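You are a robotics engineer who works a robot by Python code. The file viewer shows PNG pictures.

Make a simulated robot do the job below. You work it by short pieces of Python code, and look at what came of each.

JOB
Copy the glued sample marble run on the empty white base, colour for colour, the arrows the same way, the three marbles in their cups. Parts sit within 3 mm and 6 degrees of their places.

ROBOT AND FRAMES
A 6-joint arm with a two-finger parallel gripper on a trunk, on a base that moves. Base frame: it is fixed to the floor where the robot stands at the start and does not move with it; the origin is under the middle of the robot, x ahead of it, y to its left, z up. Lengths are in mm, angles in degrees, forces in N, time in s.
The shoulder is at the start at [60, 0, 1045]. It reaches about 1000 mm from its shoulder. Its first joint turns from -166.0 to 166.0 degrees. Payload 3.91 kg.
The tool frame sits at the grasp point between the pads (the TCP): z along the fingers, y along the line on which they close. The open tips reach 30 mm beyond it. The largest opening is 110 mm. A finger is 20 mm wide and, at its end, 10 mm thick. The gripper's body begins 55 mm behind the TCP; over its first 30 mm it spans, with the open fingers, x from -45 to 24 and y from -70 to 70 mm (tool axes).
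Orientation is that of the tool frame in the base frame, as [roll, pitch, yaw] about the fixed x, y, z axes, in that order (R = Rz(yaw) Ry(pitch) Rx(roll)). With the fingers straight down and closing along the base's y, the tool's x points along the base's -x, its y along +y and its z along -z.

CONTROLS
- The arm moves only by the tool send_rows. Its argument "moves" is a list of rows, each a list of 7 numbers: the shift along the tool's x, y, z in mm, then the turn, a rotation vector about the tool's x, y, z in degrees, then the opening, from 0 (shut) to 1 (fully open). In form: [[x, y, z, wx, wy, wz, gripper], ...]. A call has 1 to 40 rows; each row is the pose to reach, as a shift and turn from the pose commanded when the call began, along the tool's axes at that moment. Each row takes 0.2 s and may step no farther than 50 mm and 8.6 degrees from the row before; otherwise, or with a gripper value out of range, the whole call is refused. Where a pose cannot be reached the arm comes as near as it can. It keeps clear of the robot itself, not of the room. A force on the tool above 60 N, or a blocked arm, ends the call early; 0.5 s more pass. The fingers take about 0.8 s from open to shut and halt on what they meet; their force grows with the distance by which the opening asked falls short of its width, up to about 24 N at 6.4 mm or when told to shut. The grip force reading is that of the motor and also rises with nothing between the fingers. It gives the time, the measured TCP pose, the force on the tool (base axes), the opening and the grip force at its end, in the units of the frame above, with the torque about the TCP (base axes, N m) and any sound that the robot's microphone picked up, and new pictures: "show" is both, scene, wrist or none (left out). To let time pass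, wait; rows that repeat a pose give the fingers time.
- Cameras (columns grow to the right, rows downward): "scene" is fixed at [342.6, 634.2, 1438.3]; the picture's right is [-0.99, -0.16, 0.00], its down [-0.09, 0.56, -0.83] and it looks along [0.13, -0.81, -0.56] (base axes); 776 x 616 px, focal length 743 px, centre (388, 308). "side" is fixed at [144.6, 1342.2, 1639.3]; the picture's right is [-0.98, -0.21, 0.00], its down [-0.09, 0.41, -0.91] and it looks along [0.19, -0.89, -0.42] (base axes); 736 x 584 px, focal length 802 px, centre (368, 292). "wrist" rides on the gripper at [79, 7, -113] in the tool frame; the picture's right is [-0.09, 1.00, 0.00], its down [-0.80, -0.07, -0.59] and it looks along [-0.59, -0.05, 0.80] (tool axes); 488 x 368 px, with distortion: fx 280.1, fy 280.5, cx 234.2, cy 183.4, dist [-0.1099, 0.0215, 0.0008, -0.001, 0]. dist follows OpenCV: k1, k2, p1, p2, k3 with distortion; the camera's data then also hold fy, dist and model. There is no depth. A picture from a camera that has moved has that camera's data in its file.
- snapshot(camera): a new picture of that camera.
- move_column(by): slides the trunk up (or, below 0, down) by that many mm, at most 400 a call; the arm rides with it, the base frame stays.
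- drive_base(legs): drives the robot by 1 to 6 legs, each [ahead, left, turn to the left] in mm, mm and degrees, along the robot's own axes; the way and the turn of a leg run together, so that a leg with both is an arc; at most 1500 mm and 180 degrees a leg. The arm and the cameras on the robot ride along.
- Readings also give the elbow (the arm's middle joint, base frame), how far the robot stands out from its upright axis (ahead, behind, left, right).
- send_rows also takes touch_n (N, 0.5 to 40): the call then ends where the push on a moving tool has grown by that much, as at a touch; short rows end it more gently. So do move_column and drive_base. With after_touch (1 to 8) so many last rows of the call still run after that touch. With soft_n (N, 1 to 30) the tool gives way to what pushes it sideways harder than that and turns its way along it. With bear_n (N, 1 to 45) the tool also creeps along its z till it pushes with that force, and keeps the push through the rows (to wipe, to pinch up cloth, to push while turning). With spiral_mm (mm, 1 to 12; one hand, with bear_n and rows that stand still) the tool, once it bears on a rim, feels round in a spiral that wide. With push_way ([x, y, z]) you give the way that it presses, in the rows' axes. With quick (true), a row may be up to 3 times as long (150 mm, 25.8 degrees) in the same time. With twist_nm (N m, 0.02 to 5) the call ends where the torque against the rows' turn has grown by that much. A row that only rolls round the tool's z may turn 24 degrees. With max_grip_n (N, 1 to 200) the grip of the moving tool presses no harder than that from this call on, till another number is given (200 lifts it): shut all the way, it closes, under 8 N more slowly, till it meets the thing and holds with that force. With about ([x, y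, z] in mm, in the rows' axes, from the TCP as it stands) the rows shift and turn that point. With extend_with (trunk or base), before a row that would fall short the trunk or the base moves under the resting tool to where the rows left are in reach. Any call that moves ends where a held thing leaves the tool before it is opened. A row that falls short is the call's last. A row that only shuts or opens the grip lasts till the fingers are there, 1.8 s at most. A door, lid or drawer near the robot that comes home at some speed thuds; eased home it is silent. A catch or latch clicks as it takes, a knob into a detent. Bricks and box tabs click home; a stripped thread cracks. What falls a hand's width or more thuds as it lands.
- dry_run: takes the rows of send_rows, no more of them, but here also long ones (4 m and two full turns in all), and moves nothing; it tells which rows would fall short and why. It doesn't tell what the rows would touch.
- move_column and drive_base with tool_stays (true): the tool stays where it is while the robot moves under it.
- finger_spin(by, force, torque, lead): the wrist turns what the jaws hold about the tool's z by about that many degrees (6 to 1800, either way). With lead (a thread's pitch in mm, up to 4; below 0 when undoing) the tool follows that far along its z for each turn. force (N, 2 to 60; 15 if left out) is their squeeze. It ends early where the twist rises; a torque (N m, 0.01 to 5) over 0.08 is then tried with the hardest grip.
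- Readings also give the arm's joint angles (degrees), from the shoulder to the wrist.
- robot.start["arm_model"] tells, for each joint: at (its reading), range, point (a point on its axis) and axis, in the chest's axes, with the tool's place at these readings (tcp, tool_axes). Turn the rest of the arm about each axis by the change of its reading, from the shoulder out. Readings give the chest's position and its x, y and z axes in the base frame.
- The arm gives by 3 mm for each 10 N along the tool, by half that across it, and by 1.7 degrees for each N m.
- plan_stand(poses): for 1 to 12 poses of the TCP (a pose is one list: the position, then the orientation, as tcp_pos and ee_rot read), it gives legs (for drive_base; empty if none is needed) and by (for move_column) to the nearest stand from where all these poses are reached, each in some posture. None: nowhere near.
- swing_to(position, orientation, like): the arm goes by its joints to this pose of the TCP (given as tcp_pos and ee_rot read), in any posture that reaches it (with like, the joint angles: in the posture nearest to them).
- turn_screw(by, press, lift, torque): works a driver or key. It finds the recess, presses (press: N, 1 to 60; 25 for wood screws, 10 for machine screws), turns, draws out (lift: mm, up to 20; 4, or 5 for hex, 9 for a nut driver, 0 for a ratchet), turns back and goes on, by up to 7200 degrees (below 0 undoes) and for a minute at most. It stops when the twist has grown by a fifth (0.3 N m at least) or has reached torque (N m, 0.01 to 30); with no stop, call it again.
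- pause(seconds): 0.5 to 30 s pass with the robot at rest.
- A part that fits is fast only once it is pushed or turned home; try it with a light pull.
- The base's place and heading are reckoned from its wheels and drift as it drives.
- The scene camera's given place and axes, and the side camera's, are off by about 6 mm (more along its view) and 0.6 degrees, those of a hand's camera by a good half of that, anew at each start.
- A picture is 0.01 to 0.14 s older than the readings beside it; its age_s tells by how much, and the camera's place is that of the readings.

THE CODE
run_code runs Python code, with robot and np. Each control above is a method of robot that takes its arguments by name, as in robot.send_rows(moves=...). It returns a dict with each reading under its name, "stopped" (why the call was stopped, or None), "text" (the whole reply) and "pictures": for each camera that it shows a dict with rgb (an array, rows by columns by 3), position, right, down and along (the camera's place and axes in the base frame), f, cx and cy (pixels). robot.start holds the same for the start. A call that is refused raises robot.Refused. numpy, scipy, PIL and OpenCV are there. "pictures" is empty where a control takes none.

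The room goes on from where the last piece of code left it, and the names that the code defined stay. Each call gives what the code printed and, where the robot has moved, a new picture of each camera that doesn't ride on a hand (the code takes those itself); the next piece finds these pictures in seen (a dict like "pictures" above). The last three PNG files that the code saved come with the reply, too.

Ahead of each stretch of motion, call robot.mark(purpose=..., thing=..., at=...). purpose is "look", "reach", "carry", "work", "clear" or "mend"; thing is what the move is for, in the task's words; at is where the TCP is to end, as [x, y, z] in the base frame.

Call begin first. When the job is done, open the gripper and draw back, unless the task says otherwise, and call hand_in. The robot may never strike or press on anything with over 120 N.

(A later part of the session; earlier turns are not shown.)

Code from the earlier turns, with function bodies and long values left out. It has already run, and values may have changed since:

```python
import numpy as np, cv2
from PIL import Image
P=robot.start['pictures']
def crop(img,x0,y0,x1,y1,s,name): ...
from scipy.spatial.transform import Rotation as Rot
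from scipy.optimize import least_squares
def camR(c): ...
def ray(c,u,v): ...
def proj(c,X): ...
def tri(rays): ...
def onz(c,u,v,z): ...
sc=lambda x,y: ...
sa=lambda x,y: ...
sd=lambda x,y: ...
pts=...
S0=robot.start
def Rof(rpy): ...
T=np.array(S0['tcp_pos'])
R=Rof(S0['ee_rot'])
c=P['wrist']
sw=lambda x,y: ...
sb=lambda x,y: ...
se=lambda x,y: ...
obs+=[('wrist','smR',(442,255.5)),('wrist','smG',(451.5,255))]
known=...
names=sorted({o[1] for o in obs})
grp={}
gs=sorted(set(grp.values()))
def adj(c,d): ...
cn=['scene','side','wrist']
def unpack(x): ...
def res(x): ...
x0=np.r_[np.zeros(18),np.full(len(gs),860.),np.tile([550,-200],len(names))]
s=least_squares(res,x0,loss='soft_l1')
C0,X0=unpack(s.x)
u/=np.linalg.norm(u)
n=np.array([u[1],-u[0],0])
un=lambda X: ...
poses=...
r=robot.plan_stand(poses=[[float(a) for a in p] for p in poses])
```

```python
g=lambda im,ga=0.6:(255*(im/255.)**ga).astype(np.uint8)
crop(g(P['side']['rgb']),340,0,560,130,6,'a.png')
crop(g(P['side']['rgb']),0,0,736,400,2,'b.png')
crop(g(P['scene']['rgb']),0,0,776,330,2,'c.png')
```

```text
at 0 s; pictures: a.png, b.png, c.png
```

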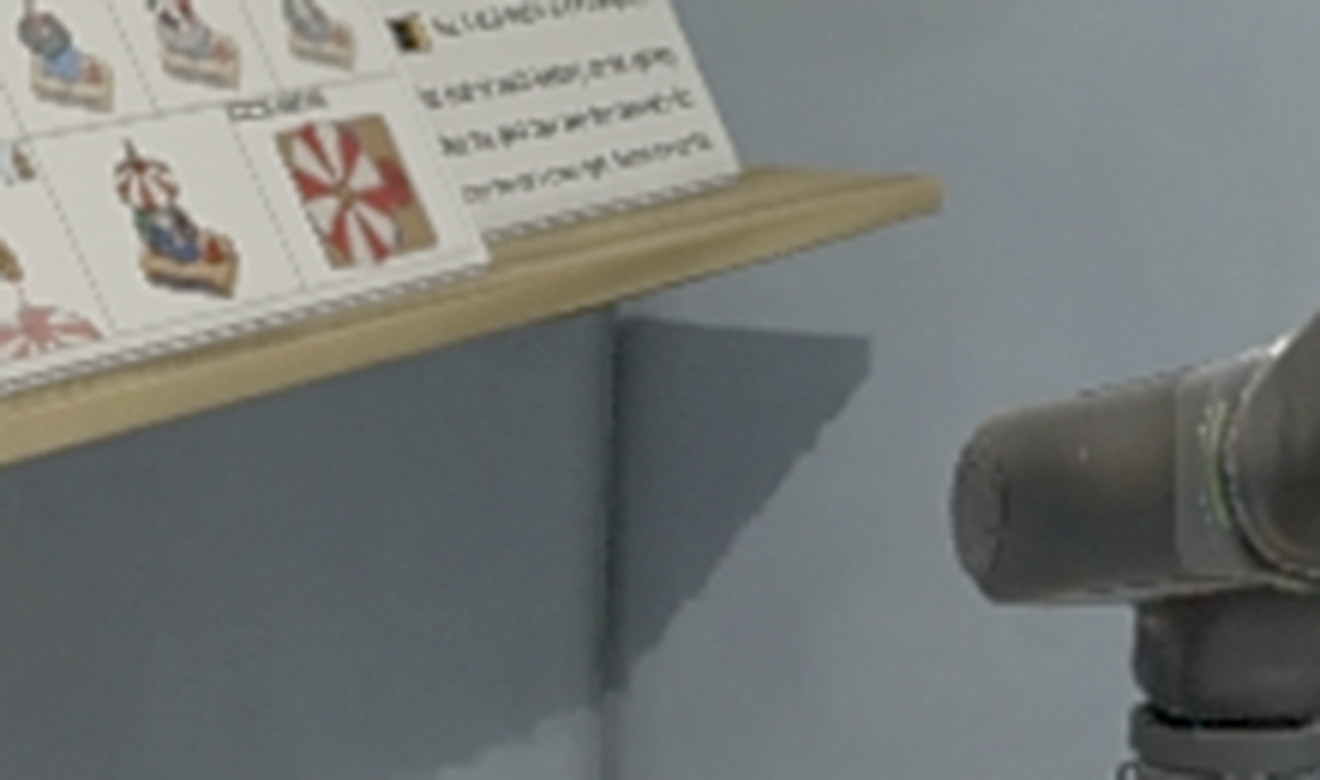

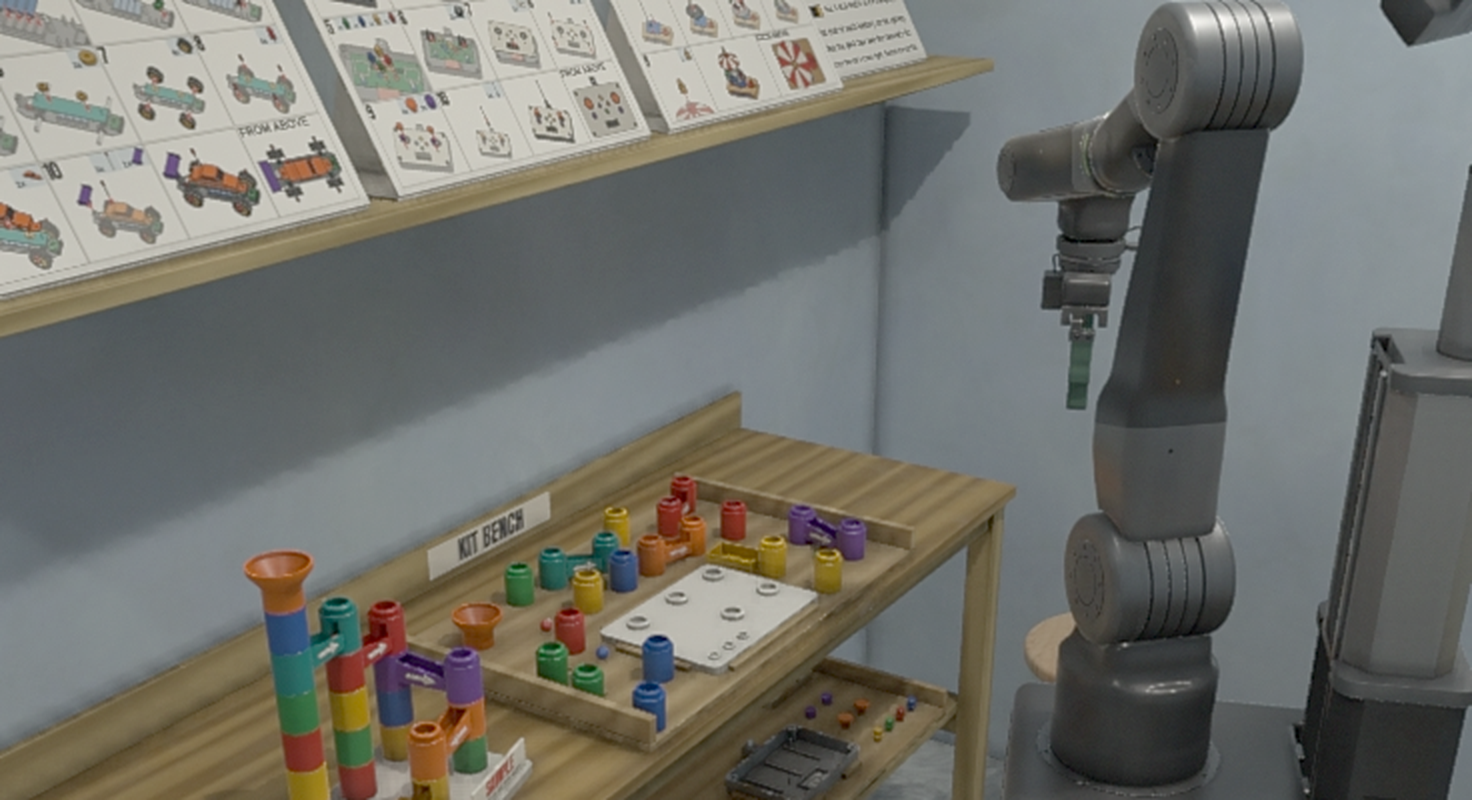

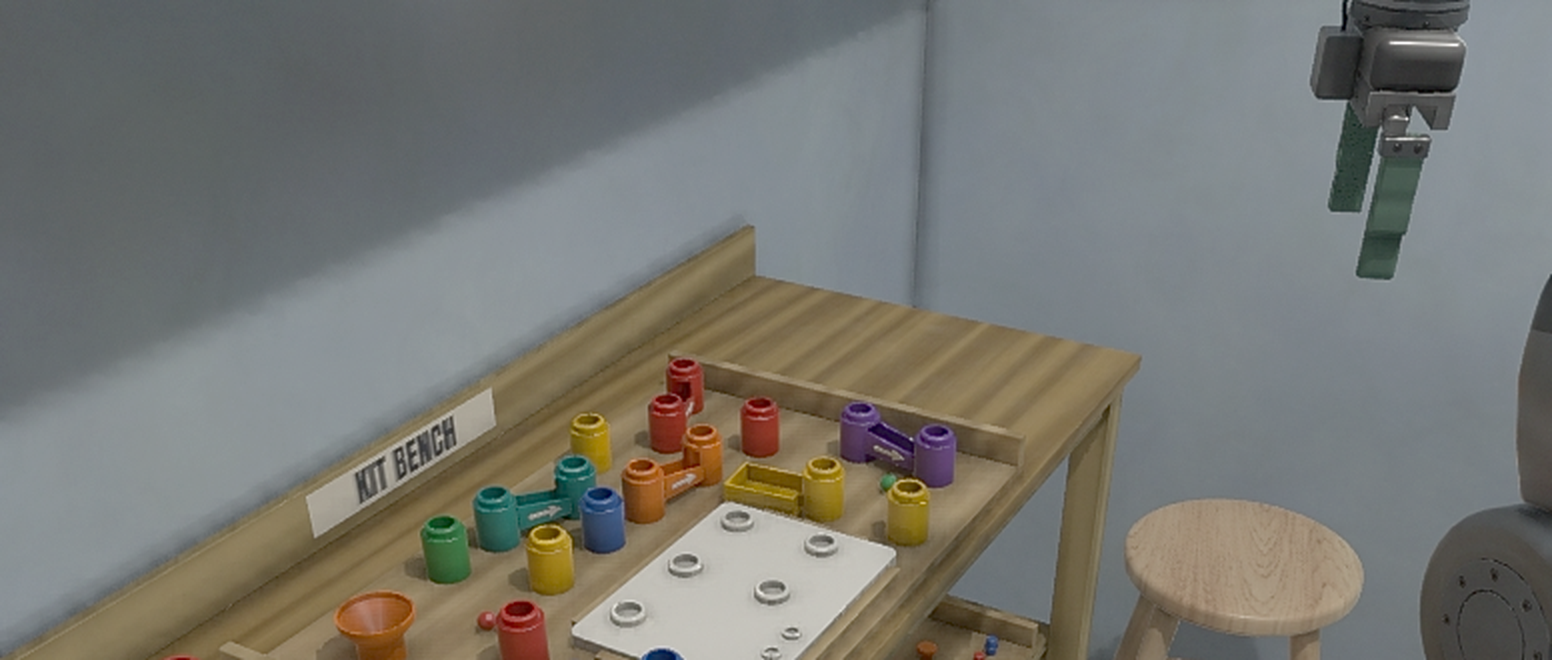

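```python
def onplane(c,p,nn,d0):
    o,d=ray(c,*p);return o+d*(d0-o@nn)/(d@nn)
cs=C0['side']
# wall corner from both cameras
o1,d1=ray(C0['scene'],460,100);o2,d2=ray(cs,440,150)
t=np.linalg.solve(np.c_[d1[:2],-d2[:2]],(o2-o1)[:2]);print('corner',un(o1+d1*t[0]))
for nw in(985,1010,1050,1100):
    K=onplane(cs,(441.5,116),n,nw);ue=K@u
    P1=onplane(cs,(340+868/6,368/6),u,ue);P0=onplane(cs,(340+620/6,318/6),u,ue);P3=onplane(cs,(340+868/6,338/6),u,ue)
    o,d=ray(cs,340+940/6,210/6)
    a=np.array([K@n,K[2]]);b=np.array([P1@n,P1[2]]);oo=np.array([o@n,o[2]]);dd=np.array([d@n,d[2]])
    t=np.linalg.solve(np.c_[b-a,-dd],oo-a)
    print(nw,'K',un(K),'P1',un(P1),un(P3),un(P0),'shelf lower front corner',un(o+d*t[1]), 'scene shadow',un(onplane(C0['scene'],(225,100),n,nw)))
for p in[(498,85),(520,63),(545,60),(530,100),(520,145)]:
    X=onplane(cs,p,np.array([0,1.,0]),-320);print(p,(X-T).round())
```

```text
corner (-1234, 986, 723)
985 K (-1233, 985, 999) P1 (-1233, 830, 1202) (-1233, 832, 1218) (-1233, 988, 1216) shelf lower front corner (-1146, 755, 1301) scene shadow (-249, 985, 1011)
1010 K (-1281, 1010, 987) P1 (-1281, 852, 1193) (-1281, 854, 1210) (-1281, 1013, 1208) shelf lower front corner (-1193, 775, 1295) scene shadow (-276, 1010, 999)
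1050 K (-1358, 1050, 967) P1 (-1358, 888, 1180) (-1358, 889, 1197) (-1358, 1053, 1195) shelf lower front corner (-1267, 808, 1284) scene shadow (-319, 1050, 979)
1100 K (-1454, 1100, 943) P1 (-1454, 932, 1164) (-1454, 933, 1181) (-1454, 1103, 1179) shelf lower front corner (-1360, 849, 1272) scene shadow (-374, 1100, 955)
(498, 85) [101.   2. 196.]
(520, 63) [ 61.   2. 241.]
(545, 60) [ 13.   2. 248.]
(530, 100) [ 35.   2. 169.]
(520, 145) [48.  2. 76.]
at 0 s; pictures: none, as the robot has not moved
```

```python
import pickle,time
ST={'r':robot.start,'g':1.0}
LOG=[]
def Rpsi(psi): return Rof([180,0,180+psi])
def cur():
    r=ST['r'];return np.array(r['tcp_pos'],float),Rof(r['ee_rot'])
def psi_of(R):
    p=np.degrees(np.arctan2(-R[1,0],-R[0,0]))
    return p-360 if p>160 else p
def brief(r):
    print('t',r['t'],'tcp',r['tcp_pos'],'rot',r['ee_rot'],'F',r['wrist_force'],'M',r['moment'],'open',r['opening'],'ff',r['finger_force'],'stop',r['stopped'])
    ex=[l for l in r['text'].split('\n') if not l.startswith(('t:','tcp_pos','ee_rot','wrist_force','moment','opening','finger_force','joint','elbow','trunk travel','robot x','stands out','chest'))]
    if ex: print('   ',' | '.join(ex))
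def call(rows,**kw):
    r=robot.send_rows(moves=[[float(round(a,4)) for a in w] for w in rows],**kw);ST['r']=r;ST['g']=rows[-1][6];brief(r);return r
def curve(W,rad):
    W=[np.array(w,float) for w in W];out=[W[0]]
    for i in range(1,len(W)-1):
        a,b,c=W[i-1],W[i],W[i+1];la=np.linalg.norm(a-b);lc=np.linalg.norm(c-b)
        ra=min(rad,la*(0.5 if i>1 else 0.7));rc=min(rad,lc*(0.5 if i<len(W)-2 else 0.7))
        p=b+(a-b)/la*ra;q=b+(c-b)/lc*rc
        for t in np.linspace(0,1,12): out.append((1-t)**2*p+2*t*(1-t)*b+t*t*q)
    out.append(W[-1]);out=np.array(out)
    s=np.r_[0,np.cumsum(np.linalg.norm(np.diff(out,axis=0),axis=1))]
    return out,s
def plan(way,psi=None,g=None,rad=45,vmax=46,acc=16,turn=(0,1),gspan=(0,1),Rt=None,nmin=1):
    T0,R0=cur();pt,s=curve([T0]+list(way),rad);L=s[-1]
    p0=psi_of(R0);psi=p0 if psi is None else psi;g0=ST['g'];g=g0 if g is None else g
    Rt=Rpsi(psi) if Rt is None else Rt
    resid=Rot.from_matrix((Rot.from_euler('z',psi-p0,degrees=True).as_matrix()@R0).T@Rt).as_rotvec()
    lin=lambda f,ab:np.clip((f-ab[0])/(ab[1]-ab[0]),0,1)
    for N in range(nmin,200):
        k=np.arange(N)+.5;w=np.minimum(np.minimum(k,N-k)*acc/vmax,1.);f=np.cumsum(w)/w.sum()
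        ft=lin(f,turn);ang=(psi-p0)*ft
        ds=np.diff(np.r_[0,f])*L
        if (ds<=w*vmax+1e-6).all() and np.abs(np.diff(np.r_[0,ang])).max()<=8.2: break
    rows=[];pp=[]
    for i in range(N):
        X=np.array([np.interp(f[i]*L,s,pt[:,j]) for j in range(3)]);pp.append(X)
        Ri=Rot.from_euler('z',ang[i],degrees=True).as_matrix()@R0@Rot.from_rotvec(resid*f[i]).as_matrix()
        rows.append(list(R0.T@(X-T0))+list(np.degrees(Rot.from_matrix(R0.T@Ri).as_rotvec()))+[float(g0+(g-g0)*lin(f[i],gspan))])
    return rows,np.array(pp)
def go(way,psi=None,g=None,kw={},**k):
    rows,pp=plan(way,psi,g,**k);assert len(rows)<=40,len(rows)
    return call(rows,**kw)
VIEWS=[]
def shot(tag,cam='wrist'):
    r=robot.snapshot(camera=cam);c=r['pictures'][cam]
    if 'tcp_pos' in r: ST['r']={**ST['r'],**{k:r[k] for k in('tcp_pos','ee_rot')}}
    v={'tag':tag,'cam':cam,'c':c,'T':cur()[0],'R':cur()[1],'open':ST['r']['opening']};VIEWS.append(v);return v
def show(v,name='w.png',s=3,ga=0.75):
    im=v['c']['rgb'];Image.fromarray(g(im[:270],ga)).resize((488*s,270*s),Image.LANCZOS).save(name)
mk=lambda p,t,a:robot.mark(purpose=p,thing=t,at=[float(round(x,1)) for x in a])
mk('reach','blue tube',[204,-512,1136])
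r=robot.drive_base(legs=[[70,-190,0]]);ST['r']=r;print(r['text'])
mk('reach','blue tube',[490,-285,950])
go([[490,-285,950]],psi=-20.5,g=0.6)
v=shot('over0');show(v);print(robot.snapshot(camera='wrist').keys())
```

```text
t: 1.9
tcp_pos: [204.7, -509.1, 1137.5]
ee_rot: [179.9, 0.0, -179.7]
wrist_force: [0.0, -0.9, -0.5]
moment: [0.03, -0.01, -0.03]
opening: 110.2
finger_force: 0.1
joint angles: [65.6, 4.6, 0.0, 99.3, 0.0, 76.2, -65.6]
elbow: [122.4, -175.8, 1478.1]
trunk travel left (down, up): [-460.0, 80.0]
robot x, y, heading: [72.3, -190.2, 0.5]
stands out: [280.0, 280.0, 280.0, 391.0]
chest position: [67.7, -189.7, 1044.5]
chest axes: [[1.0, 0.0063, 0.0002], [-0.0063, 1.0, 0.0009], [-0.0002, -0.0009, 1.0]]
t 5.3 tcp [491.4, -283.5, 950.9] rot [-180.0, -0.2, 159.7] F [0.1, -0.3, 0.2] M [-0.01, -0.02, -0.01] open 66.0 ff 0.2 stop None
dict_keys(['stopped', 'text', 'taken', 'pictures'])
at 5 s; pictures: scene, side, w.png
```

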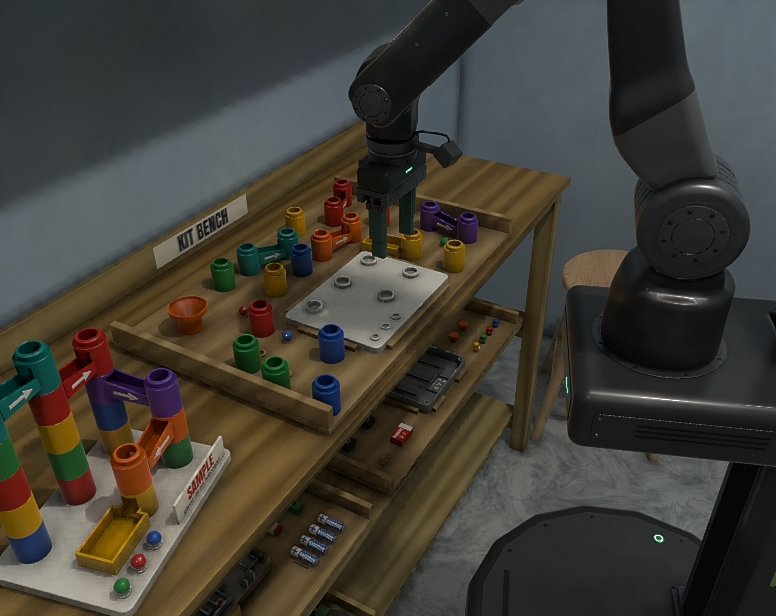

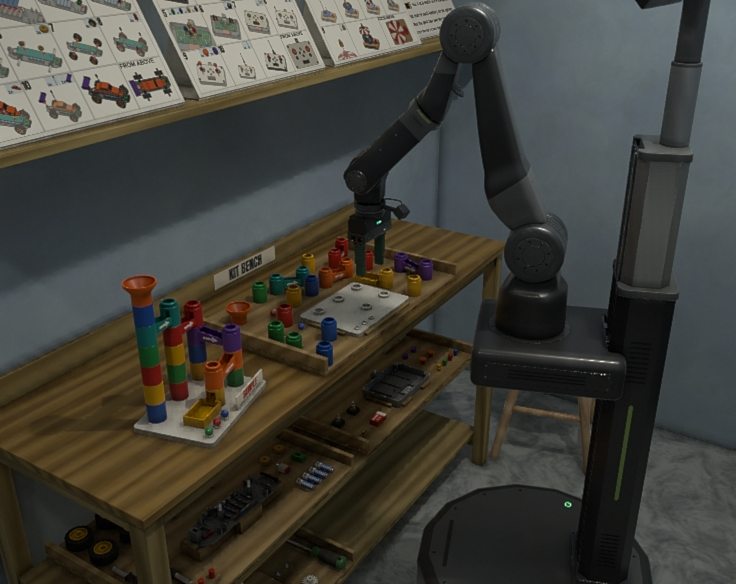

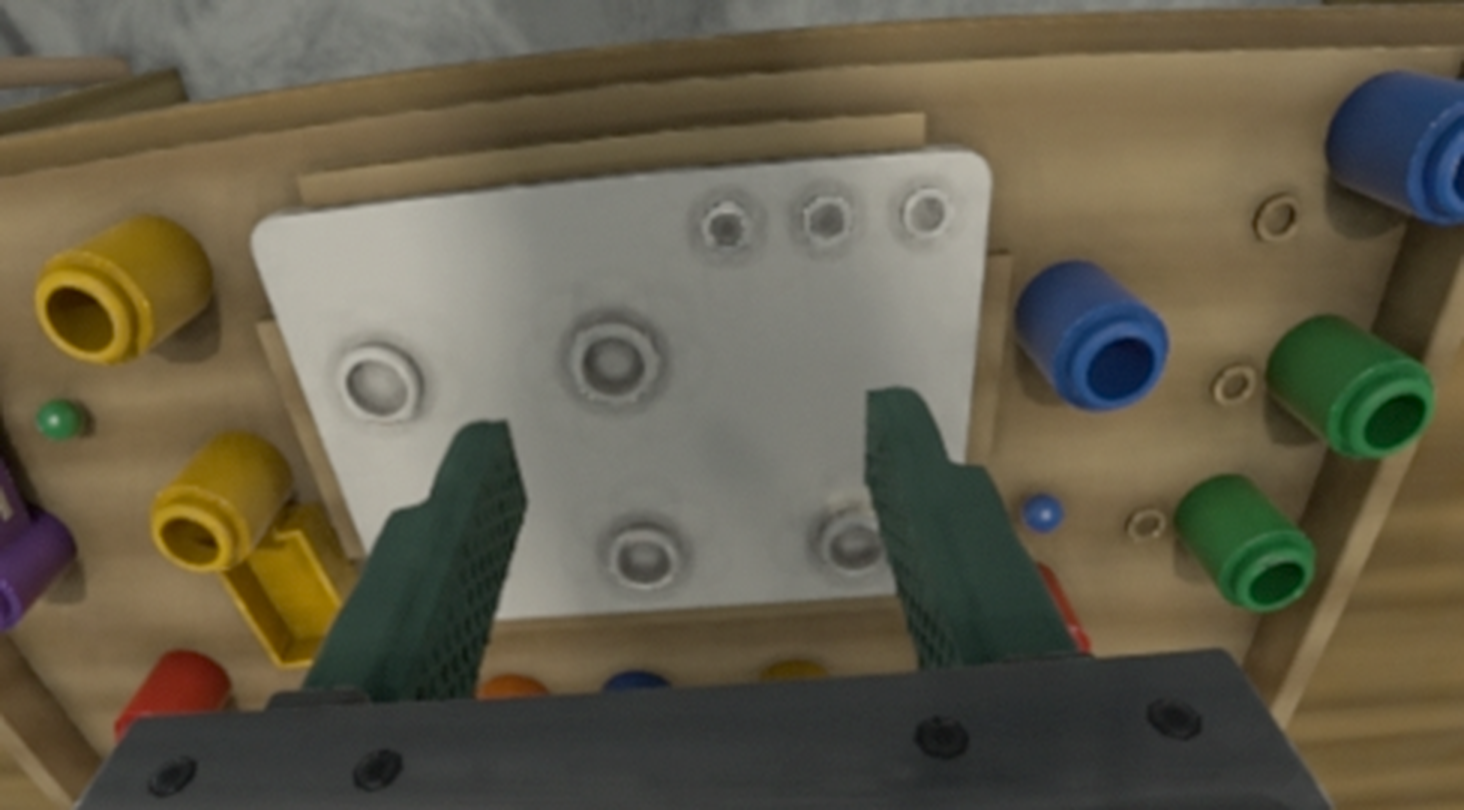

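```python
from scipy.ndimage import map_coordinates
from scipy.spatial import ConvexHull
v=VIEWS[-1];c=v['c']
print(v['R'].T@(c['position']-v['T']), camR(c)@v['R'])
print(robot.snapshot(camera='wrist')['text'])
def circ(X,r,th,Rm=np.eye(3)): return np.array(X)+(np.c_[r*np.cos(th),r*np.sin(th),0*th])@Rm.T
def overlay(c,curves,box,s=8,name='o.png',pts=None,ga=0.75,save=True):
    x0,y0,x1,y1=[int(a) for a in box];x0=max(x0,0);y0=max(y0,0);H,W=c['rgb'].shape[:2];x1=min(x1,W);y1=min(y1,H)
    im=cv2.resize(g(c['rgb'][y0:y1,x0:x1],ga),None,fx=s,fy=s,interpolation=cv2.INTER_CUBIC)
    for cu in curves:
        p=(proj(c,cu)-[x0,y0])*s
        for q in p:
            if np.isfinite(q).all() and np.abs(q).max()<1e5: cv2.circle(im,(int(q[0]),int(q[1])),1,(255,255,255),-1)
    if pts is not None:
        for q in (np.array(pts)-[x0,y0])*s: cv2.circle(im,(int(q[0]),int(q[1])),2,(255,0,255),-1)
    if save: Image.fromarray(im).save(name)
    return im
th=np.linspace(0,2*np.pi,60,endpoint=False)
def tube(X): # X = centre of very top
    X=np.array(X,float);return [circ(X,10,th),circ(X,14,th),circ(X-[0,0,6],18,th),circ(X-[0,0,46],18,th)]
cur_=sum([tube(X0[k]) for k in['b2','g3','g2','y1','tray','b3']],[])+[circ(X0[k],14,th) for k in 'ABCDE']+[circ(X0[k],8,th) for k in['cupB','cupR','cupG']]
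overlay(c,cur_,(0,0,488,260),3,'a.png')
overlay(c,[],(325,70,405,150),12,'b.png')
overlay(c,[],(100,50,330,210),6,'c.png')
```

```text
[  79.24953231    7.08232469 -112.92405548] [[-0.08666047  0.99623979  0.00259751]
 [-0.80059158 -0.06805391 -0.59529821]
 [-0.59289441 -0.05371428  0.80343531]]
taken
at 5 s; pictures: a.png, b.png, c.png
```

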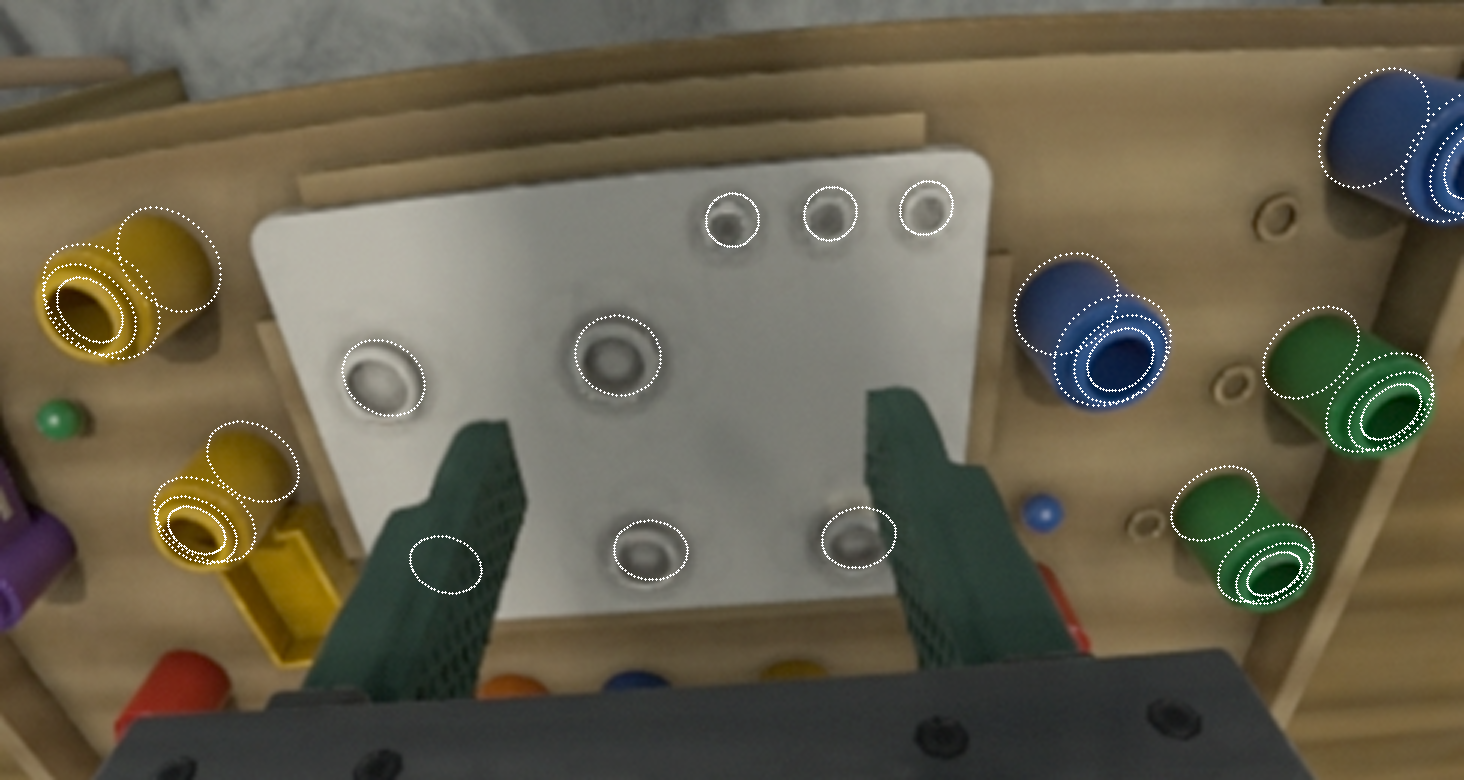

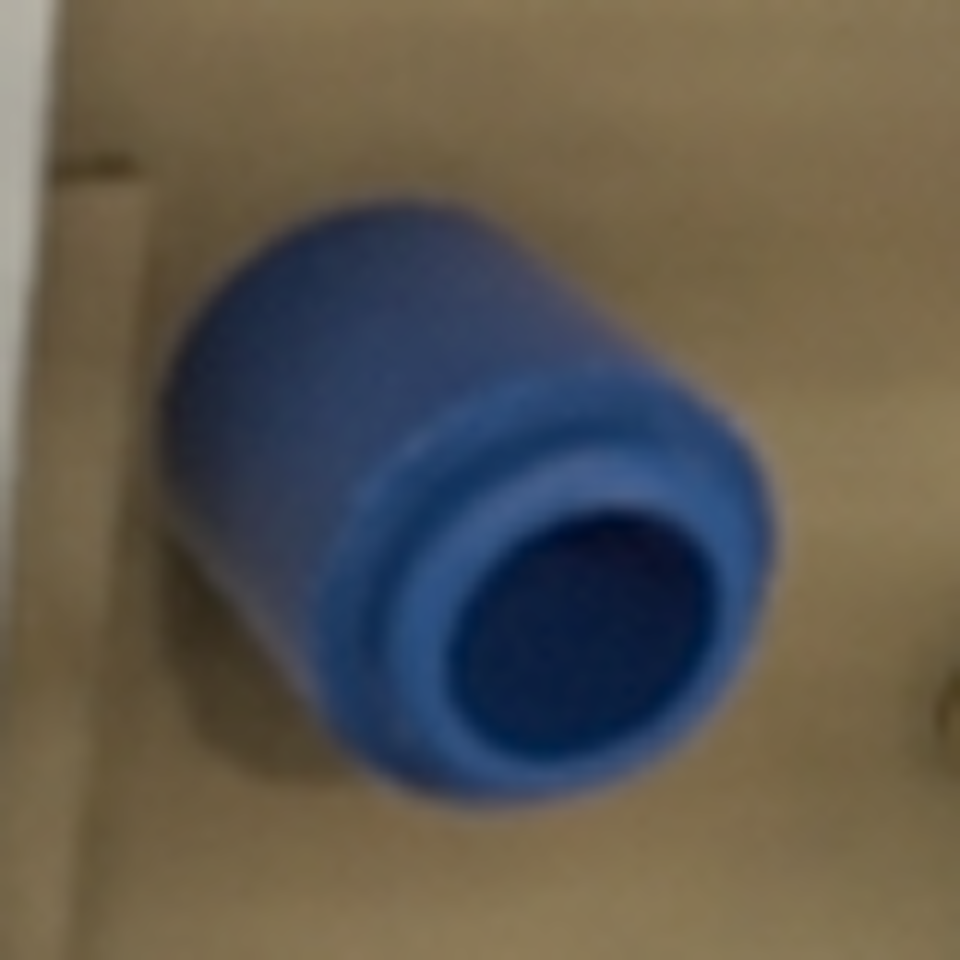

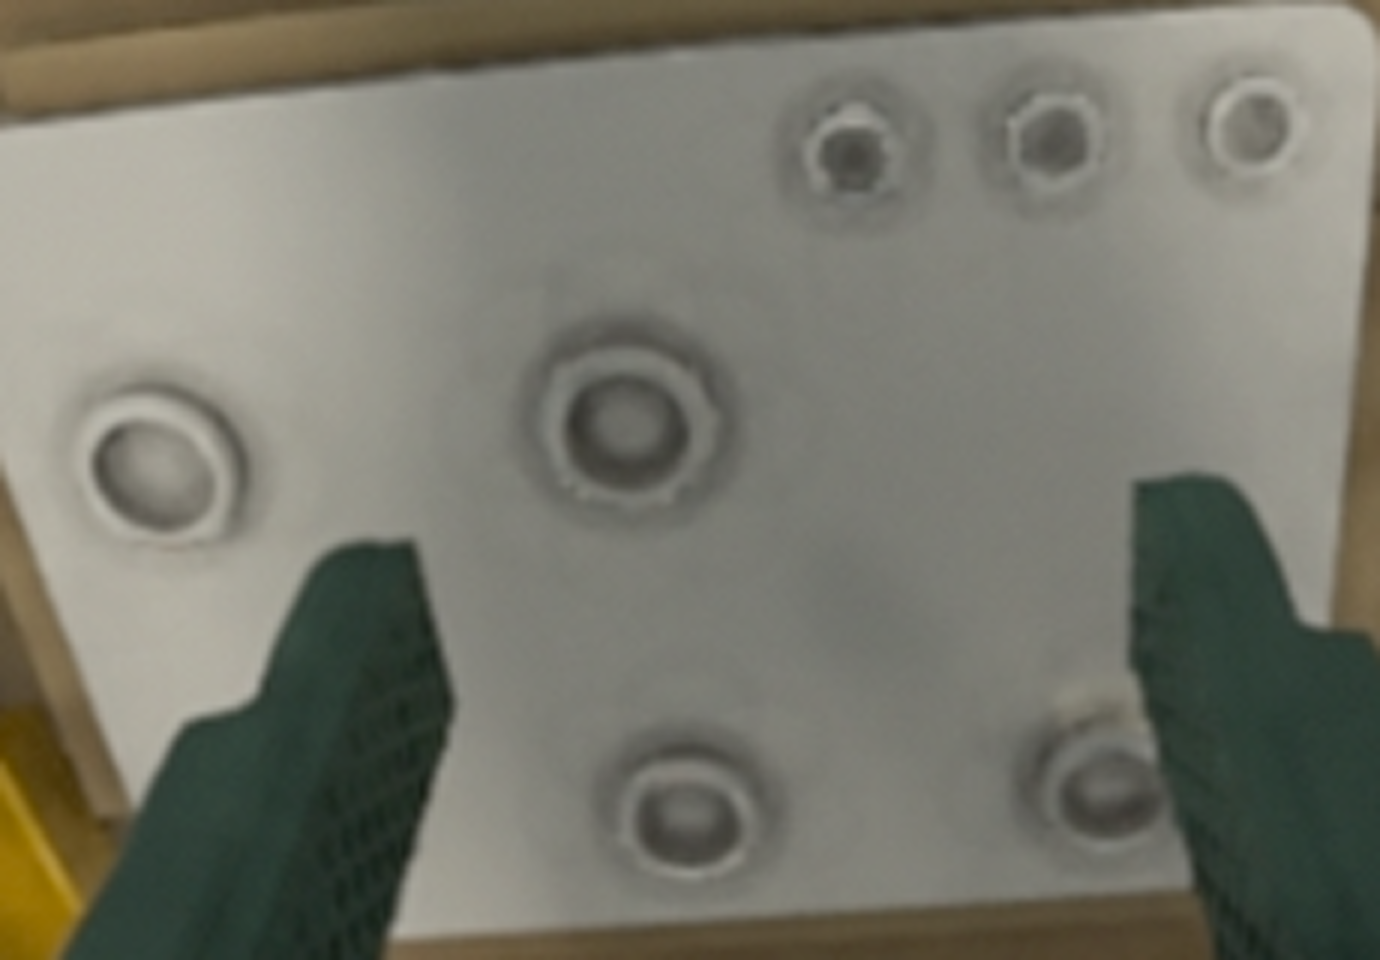

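```python
mk('reach','blue tube',[562.5,-179.5,835])
go([[555,-190,925],[562.5,-179.5,885]],psi=-20.5,g=56/110)
v=shot('hov_b2');show(v);c=v['c']
print(v['R'].T@(c['position']-v['T']), camR(c)@v['R'])
```

```text
t 7.1 tcp [563.0, -181.5, 884.4] rot [-179.9, 0.3, 159.6] F [0.4, 0.9, -0.3] M [-0.01, -0.01, 0.02] open 56.2 ff 0.0 stop None
[  78.89156201    6.09522943 -112.12541916] [[-8.98537106e-02  9.95991365e-01  3.21631154e-05]
 [-8.00082873e-01 -7.21006270e-02 -5.95494027e-01]
 [-5.93114526e-01 -5.35370919e-02  8.03411201e-01]]
at 7 s; pictures: scene, side, w.png
```

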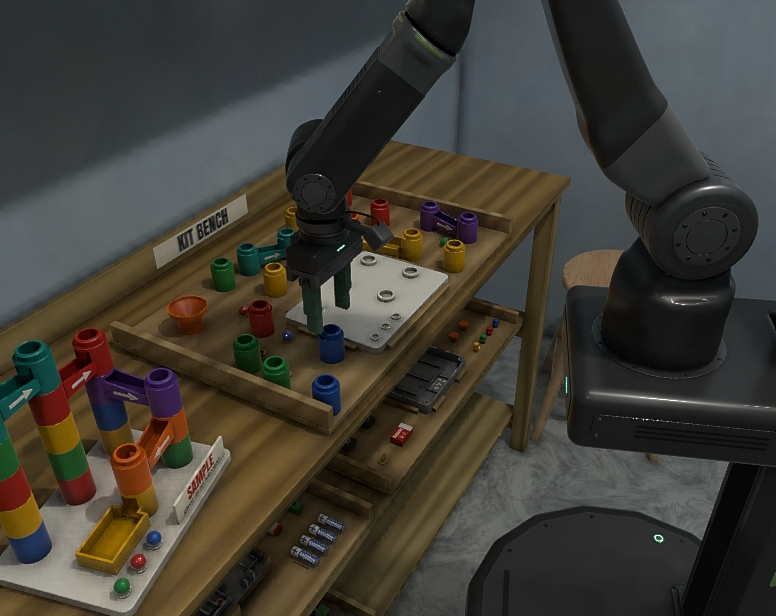

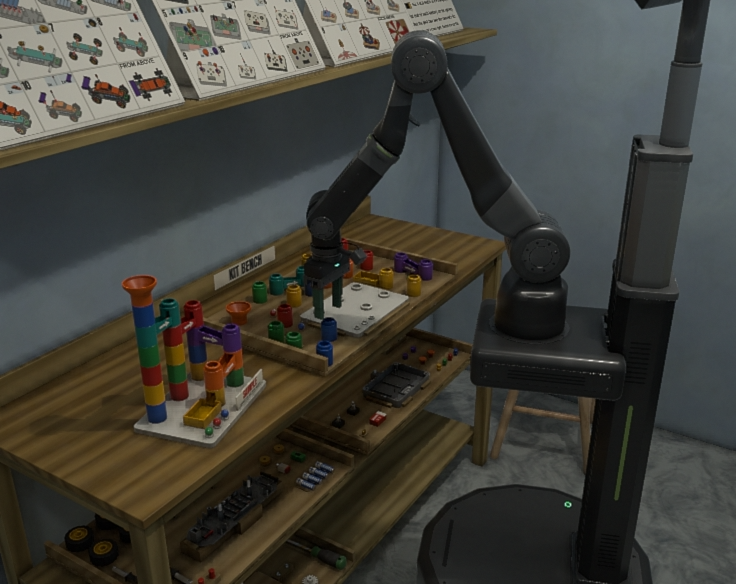

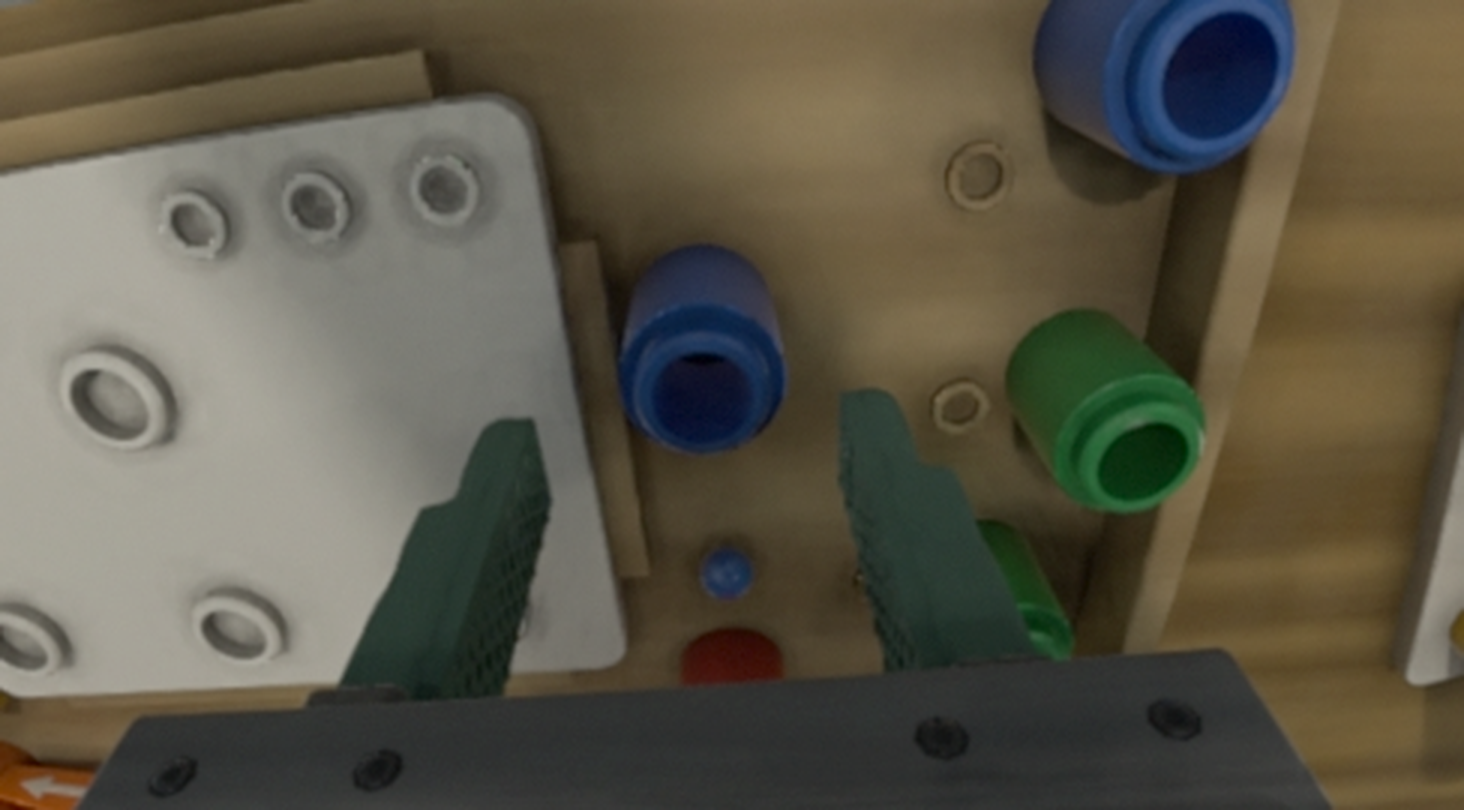

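```python
from matplotlib.path import Path as MPath
```

```text
Traceback (most recent call last):
  File "code12", line 1, in <module>
    from matplotlib.path import Path as MPath
ModuleNotFoundError: No module named 'matplotlib'
at 7 s; pictures: none, as the robot has not moved
```

```python
def ortho(M):
    U,_,Vt=np.linalg.svd(M);return U@Vt
MOUNT={'p':np.array([79.15,6.95,-113.2]),'R':ortho(np.mean([camR(P['wrist'])@R]+[camR(v['c'])@v['R'] for v in VIEWS],axis=0))}
def upd_mount():
    W=[v for v in VIEWS if v['cam']=='wrist']
    MOUNT['p']=np.mean([v['R'].T@(v['c']['position']-v['T']) for v in W]+[np.array([79.3,7.66,-114.65])],axis=0)
    MOUNT['R']=ortho(np.mean([camR(P['wrist'])@R]+[camR(v['c'])@v['R'] for v in W],axis=0))
def toolpose(c):
    Rt=ortho(camR(c)).T@MOUNT['R'];return np.array(c['position'])-Rt@MOUNT['p'],Rt
DEL=np.zeros(6)   # mount correction: shift in tool axes, turn in tool axes
def cor(c,d=None):
    d=DEL if d is None else d
    Tt,Rt=toolpose(c);c2=dict(c);c2['position']=np.array(c['position'])+Rt@d[:3]
    Rr=Rot.from_rotvec(Rt@np.radians(d[3:6])).as_matrix();M=ortho(camR(c))@Rr.T
    c2['right'],c2['down'],c2['along']=M;return c2
DIM={'Rb':18.,'Rs':14.,'Ri':10.,'hb':6.,'H':46.}
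def gripmask(v,grow=3):
    c=cor(v['c']);Tt,Rt=toolpose(v['c']);m=np.zeros((368,488),np.uint8);h=v['open']/2
    for sy in(-1,1):
        for (z0,z1,t) in[(12,30,10),(-50,12,17)]:
            B=np.array([[x,sy*y,z] for x in(-10.5,10.5) for y in(h,h+t) for z in(z0,z1)])
            p=proj(c,Tt+B@Rt.T);cv2.fillConvexPoly(m,cv2.convexHull(np.round(p-.5).astype(np.int32)),1)
    cv2.fillPoly(m,[np.array([[0,300],[44,237],[410,215],[450,275],[488,330],[488,368],[0,368]],np.int32)],1)
    return cv2.dilate(m,np.ones((2*grow+1,2*grow+1),np.uint8))>0
def mpts(spec,X,D,Rm=None):
    # spec rows: kind, theta, frac ; kind 0 hole,1 boss top,2 body
    k=spec[:,0];t=spec[:,1];f=spec[:,2]
    r=np.where(k==0,D['Ri'],np.where(k==1,D['Rs'],D['Rb']));z=np.where(k==2,-D['hb']-f*(D['H']-D['hb']),0.)
    L=np.c_[r*np.cos(t),r*np.sin(t),z]
    return X+(L if Rm is None else L@Rm.T)
def samples(c,X,D,stud=False,Rm=None,nn=48):
    t=np.linspace(0,2*np.pi,nn,endpoint=False);out=[];nor=[]
    def ring(k,f):
        sp=np.c_[np.full(nn,k),t,np.full(nn,f)];p=proj(c,mpts(sp,X,D,Rm))
        d=np.roll(p,-1,0)-np.roll(p,1,0);N=np.c_[d[:,1],-d[:,0]];N/=np.linalg.norm(N,axis=1)[:,None]
        if np.mean(np.sum(N*(p-p.mean(0)),1))<0:N=-N
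        return sp,p,N
    sp,p,N=ring(0,0);out.append(sp);nor.append(N)
    if not stud:
        s1,p1,N1=ring(1,0);s2,p2,N2=ring(2,0);s3,p3,N3=ring(2,1)
        hull=cv2.convexHull(np.r_[p2,p3].astype(np.float32));hb=cv2.convexHull(p1.astype(np.float32))
        ins=lambda h,q:np.array([cv2.pointPolygonTest(h,(float(a),float(b)),True) for a,b in q])
        k=ins(hull,p1)<-1.0;out.append(s1[k]);nor.append(N1[k])
        k=(ins(hull,p2)<0.02)&(ins(hb,p2)<-1.5);out.append(s2[k]);nor.append(N2[k])
        k=ins(hull,p3)<0.02;out.append(s3[k]);nor.append(N3[k])
        o=(np.array(c['position'])-X);o=o if Rm is None else Rm.T@o
        dd=np.hypot(o[0],o[1])
        if dd>D['Rb']*1.5:
            for sg in(-1,1):
                a=np.arctan2(o[1],o[0])+sg*np.arccos(D['Rb']/dd);f=np.linspace(.12,.88,8)
                sp=np.c_[np.full(8,2),np.full(8,a),f];p=proj(c,mpts(sp,X,D,Rm));d=p[-1]-p[0]
                N=np.array([d[1],-d[0]])/np.linalg.norm(d)
                if N@(p.mean(0)-np.r_[p2,p3].mean(0))<0:N=-N
                out.append(sp);nor.append(np.tile(N,(8,1)))
    return np.vstack(out),np.vstack(nor)
OFF=0.5
def prof(img,p,N,ts):
    q=p[:,None,:]+ts[None,:,None]*N[:,None,:]-OFF
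    return np.stack([map_coordinates(img[...,i],[q[...,1],q[...,0]],order=1,mode='nearest') for i in range(img.shape[2])],-1)
def edges(v,p,N,lum,w=2.5,mask=None,minc=5):
    img=v.setdefault('f',cv2.GaussianBlur(v['c']['rgb'].astype(np.float32),(0,0),0.5));H,W=img.shape[:2]
    ts=np.arange(-w-1,w+1.01,.25);pr=prof(img,p,N,ts)
    G=(pr[:,4:]-pr[:,:-4]);tm=ts[2:-2]
    dc=pr[:,-4:].mean(1)-pr[:,:4].mean(1);dc/=np.linalg.norm(dc,axis=1)[:,None]+1e-6
    dc[lum]=np.array([1,1,1])/np.sqrt(3)
    S=np.einsum('ijk,ik->ij',G,dc);i=S.argmax(1);ok=(i>0)&(i<len(tm)-1);pk=S.max(1);ok&=pk>minc
    t=np.zeros(len(p))
    for j in range(len(p)):
        wv=np.clip(S[j]-0.6*pk[j],0,None)*(np.abs(tm-tm[i[j]])<1.6);t[j]=(wv@tm)/(wv.sum()+1e-9)
    q=p+t[:,None]*N
    ok&=(q[:,0]>4)&(q[:,0]<W-4)&(q[:,1]>4)&(q[:,1]<H-4)
    if mask is not None:
        qi=np.clip(q.astype(int),0,[W-1,H-1]);ok&=~mask[qi[:,1],qi[:,0]]
    return q,ok
def measure(v,X,stud=False,w=2.5,Rm=None,D=None,skip=None):
    D=D or DIM;c=cor(v['c']);sp,N=samples(c,X,D,stud,Rm);p=proj(c,mpts(sp,X,D,Rm))
    if 'mask' not in v: v['mask']=gripmask(v)
    q,ok=edges(v,p,N,sp[:,0]==0,w,v['mask'])
    return sp[ok],N[ok],q[ok]
OBJ={k:X0[k]+[2,-0.7,0] for k in X0 if k[0]!='s'}
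USE=[(0,k) for k in['b2','g3','g2','y1','b3','B','D','E']]+[(1,k) for k in['b2','g3','b3','B','C','E']]
def BA(USE,iters=4,w0=3.5,fitdim=True,fitdel=True,sp=2.0,sr=0.25,verbose=True,pnoise=0.0):
    global DEL
    ks=sorted({k for _,k in USE});vs=sorted({i for i,_ in USE});dn=['Rb','Rs','Ri','hb','H']
    zg=lambda k:ZG.get(k,'top');gs=sorted({zg(k) for k in ks})
    for it in range(iters):
        M=[(i,k,*measure(VIEWS[i],OBJ[k],k in 'ABCDE',w0 if it==0 else 2.0)) for i,k in USE]
        x0=np.r_[DEL,[DIM[d] for d in dn],[np.mean([OBJ[k][2] for k in ks if zg(k)==q]) for q in gs],np.ravel([OBJ[k][:2] for k in ks]),np.zeros(6*len(vs) if pnoise else 0)]
        def un_(x):
            z=dict(zip(gs,x[11:11+len(gs)]));xy=x[11+len(gs):11+len(gs)+2*len(ks)].reshape(-1,2)
            return x[:6],dict(zip(dn,x[6:11])),{k:np.r_[xy[j],z[zg(k)]] for j,k in enumerate(ks)},x[11+len(gs)+2*len(ks):].reshape(-1,6)
        def rs(x,split=False):
            d,D,O,pn=un_(x);C={i:cor(VIEWS[i]['c'],d+(pn[j] if pnoise else 0)) for j,i in enumerate(vs)}
            r=[np.sum((proj(C[i],mpts(s_,O[k],D))-q)*N,1)/0.3 for i,k,s_,N,q in M if len(q)]
            if split: return r
            pri=[(d[:3])/sp,(d[3:])/sr] if fitdel else [(d-x0[:6])*1e3]
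            pri.append((x[6:11]-x0[6:11])*(0.3 if fitdim else 1e3))
            if pnoise: pri+= [np.ravel(pn[:,:3])/pnoise*3,np.ravel(pn[:,3:])/(pnoise*.2)*3]
            r=np.concatenate(r);r=np.sign(r)*np.sqrt(np.log1p(r*r))*0.5
            return np.concatenate([r]+pri)
        s=least_squares(rs,x0,x_scale=1.);d,D,O,pn=un_(s.x);DEL=d.copy();DIM.update(D);OBJ.update(O)
    if verbose:
        print('DEL',DEL.round(2),{k:round(a,2) for k,a in DIM.items()})
        for (i,k,*_),r in zip([m for m in M if len(m[4])],rs(s.x,True)): print(i,k,OBJ[k].round(2),len(r),'med',round(np.median(np.abs(r))*.3,2))
        if pnoise: print(pn.round(2))
    return M
ZG={k:'stud' for k in 'ABCDE'}
M=BA(USE)
for i,nm in[(0,'a.png'),(1,'b.png')]:
    c=cor(VIEWS[i]['c']);overlay(c,[mpts(samples(c,OBJ[k],DIM,k in 'ABCDE')[0],OBJ[k],DIM) for j,k in USE if j==i],(0,0,488,240),3,nm,pts=np.vstack([m[4] for m in M if m[0]==i]))
```

```text
DEL [-0.13 -0.01 -0.03  0.24  0.02  0.25] {'Rb': np.float64(17.78), 'Rs': np.float64(9.23), 'Ri': np.float64(10.27), 'hb': np.float64(7.81), 'H': np.float64(46.63)}
0 b2 [ 560.62 -182.84  840.52] 114 med 0.14
0 g3 [ 615.85 -101.25  840.52] 105 med 0.15
0 g2 [ 668.69 -142.23  840.52] 101 med 0.27
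0 y1 [ 414.65 -450.49  840.52] 108 med 0.14
0 b3 [542.59 -75.07 840.52] 38 med 0.16
0 B [ 590.87 -358.93  799.02] 48 med 0.18
0 D [ 482.61 -408.27  799.02] 48 med 0.38
0 E [ 512.25 -328.97  799.02] 48 med 0.39
1 b2 [ 560.62 -182.84  840.52] 109 med 0.2
1 g3 [ 615.85 -101.25  840.52] 112 med 0.18
1 b3 [542.59 -75.07 840.52] 85 med 0.11
1 B [ 590.87 -358.93  799.02] 26 med 0.87
1 C [ 563.03 -437.43  799.02] 27 med 0.34
1 E [ 512.25 -328.97  799.02] 19 med 0.84
at 7 s; pictures: a.png, b.png
```

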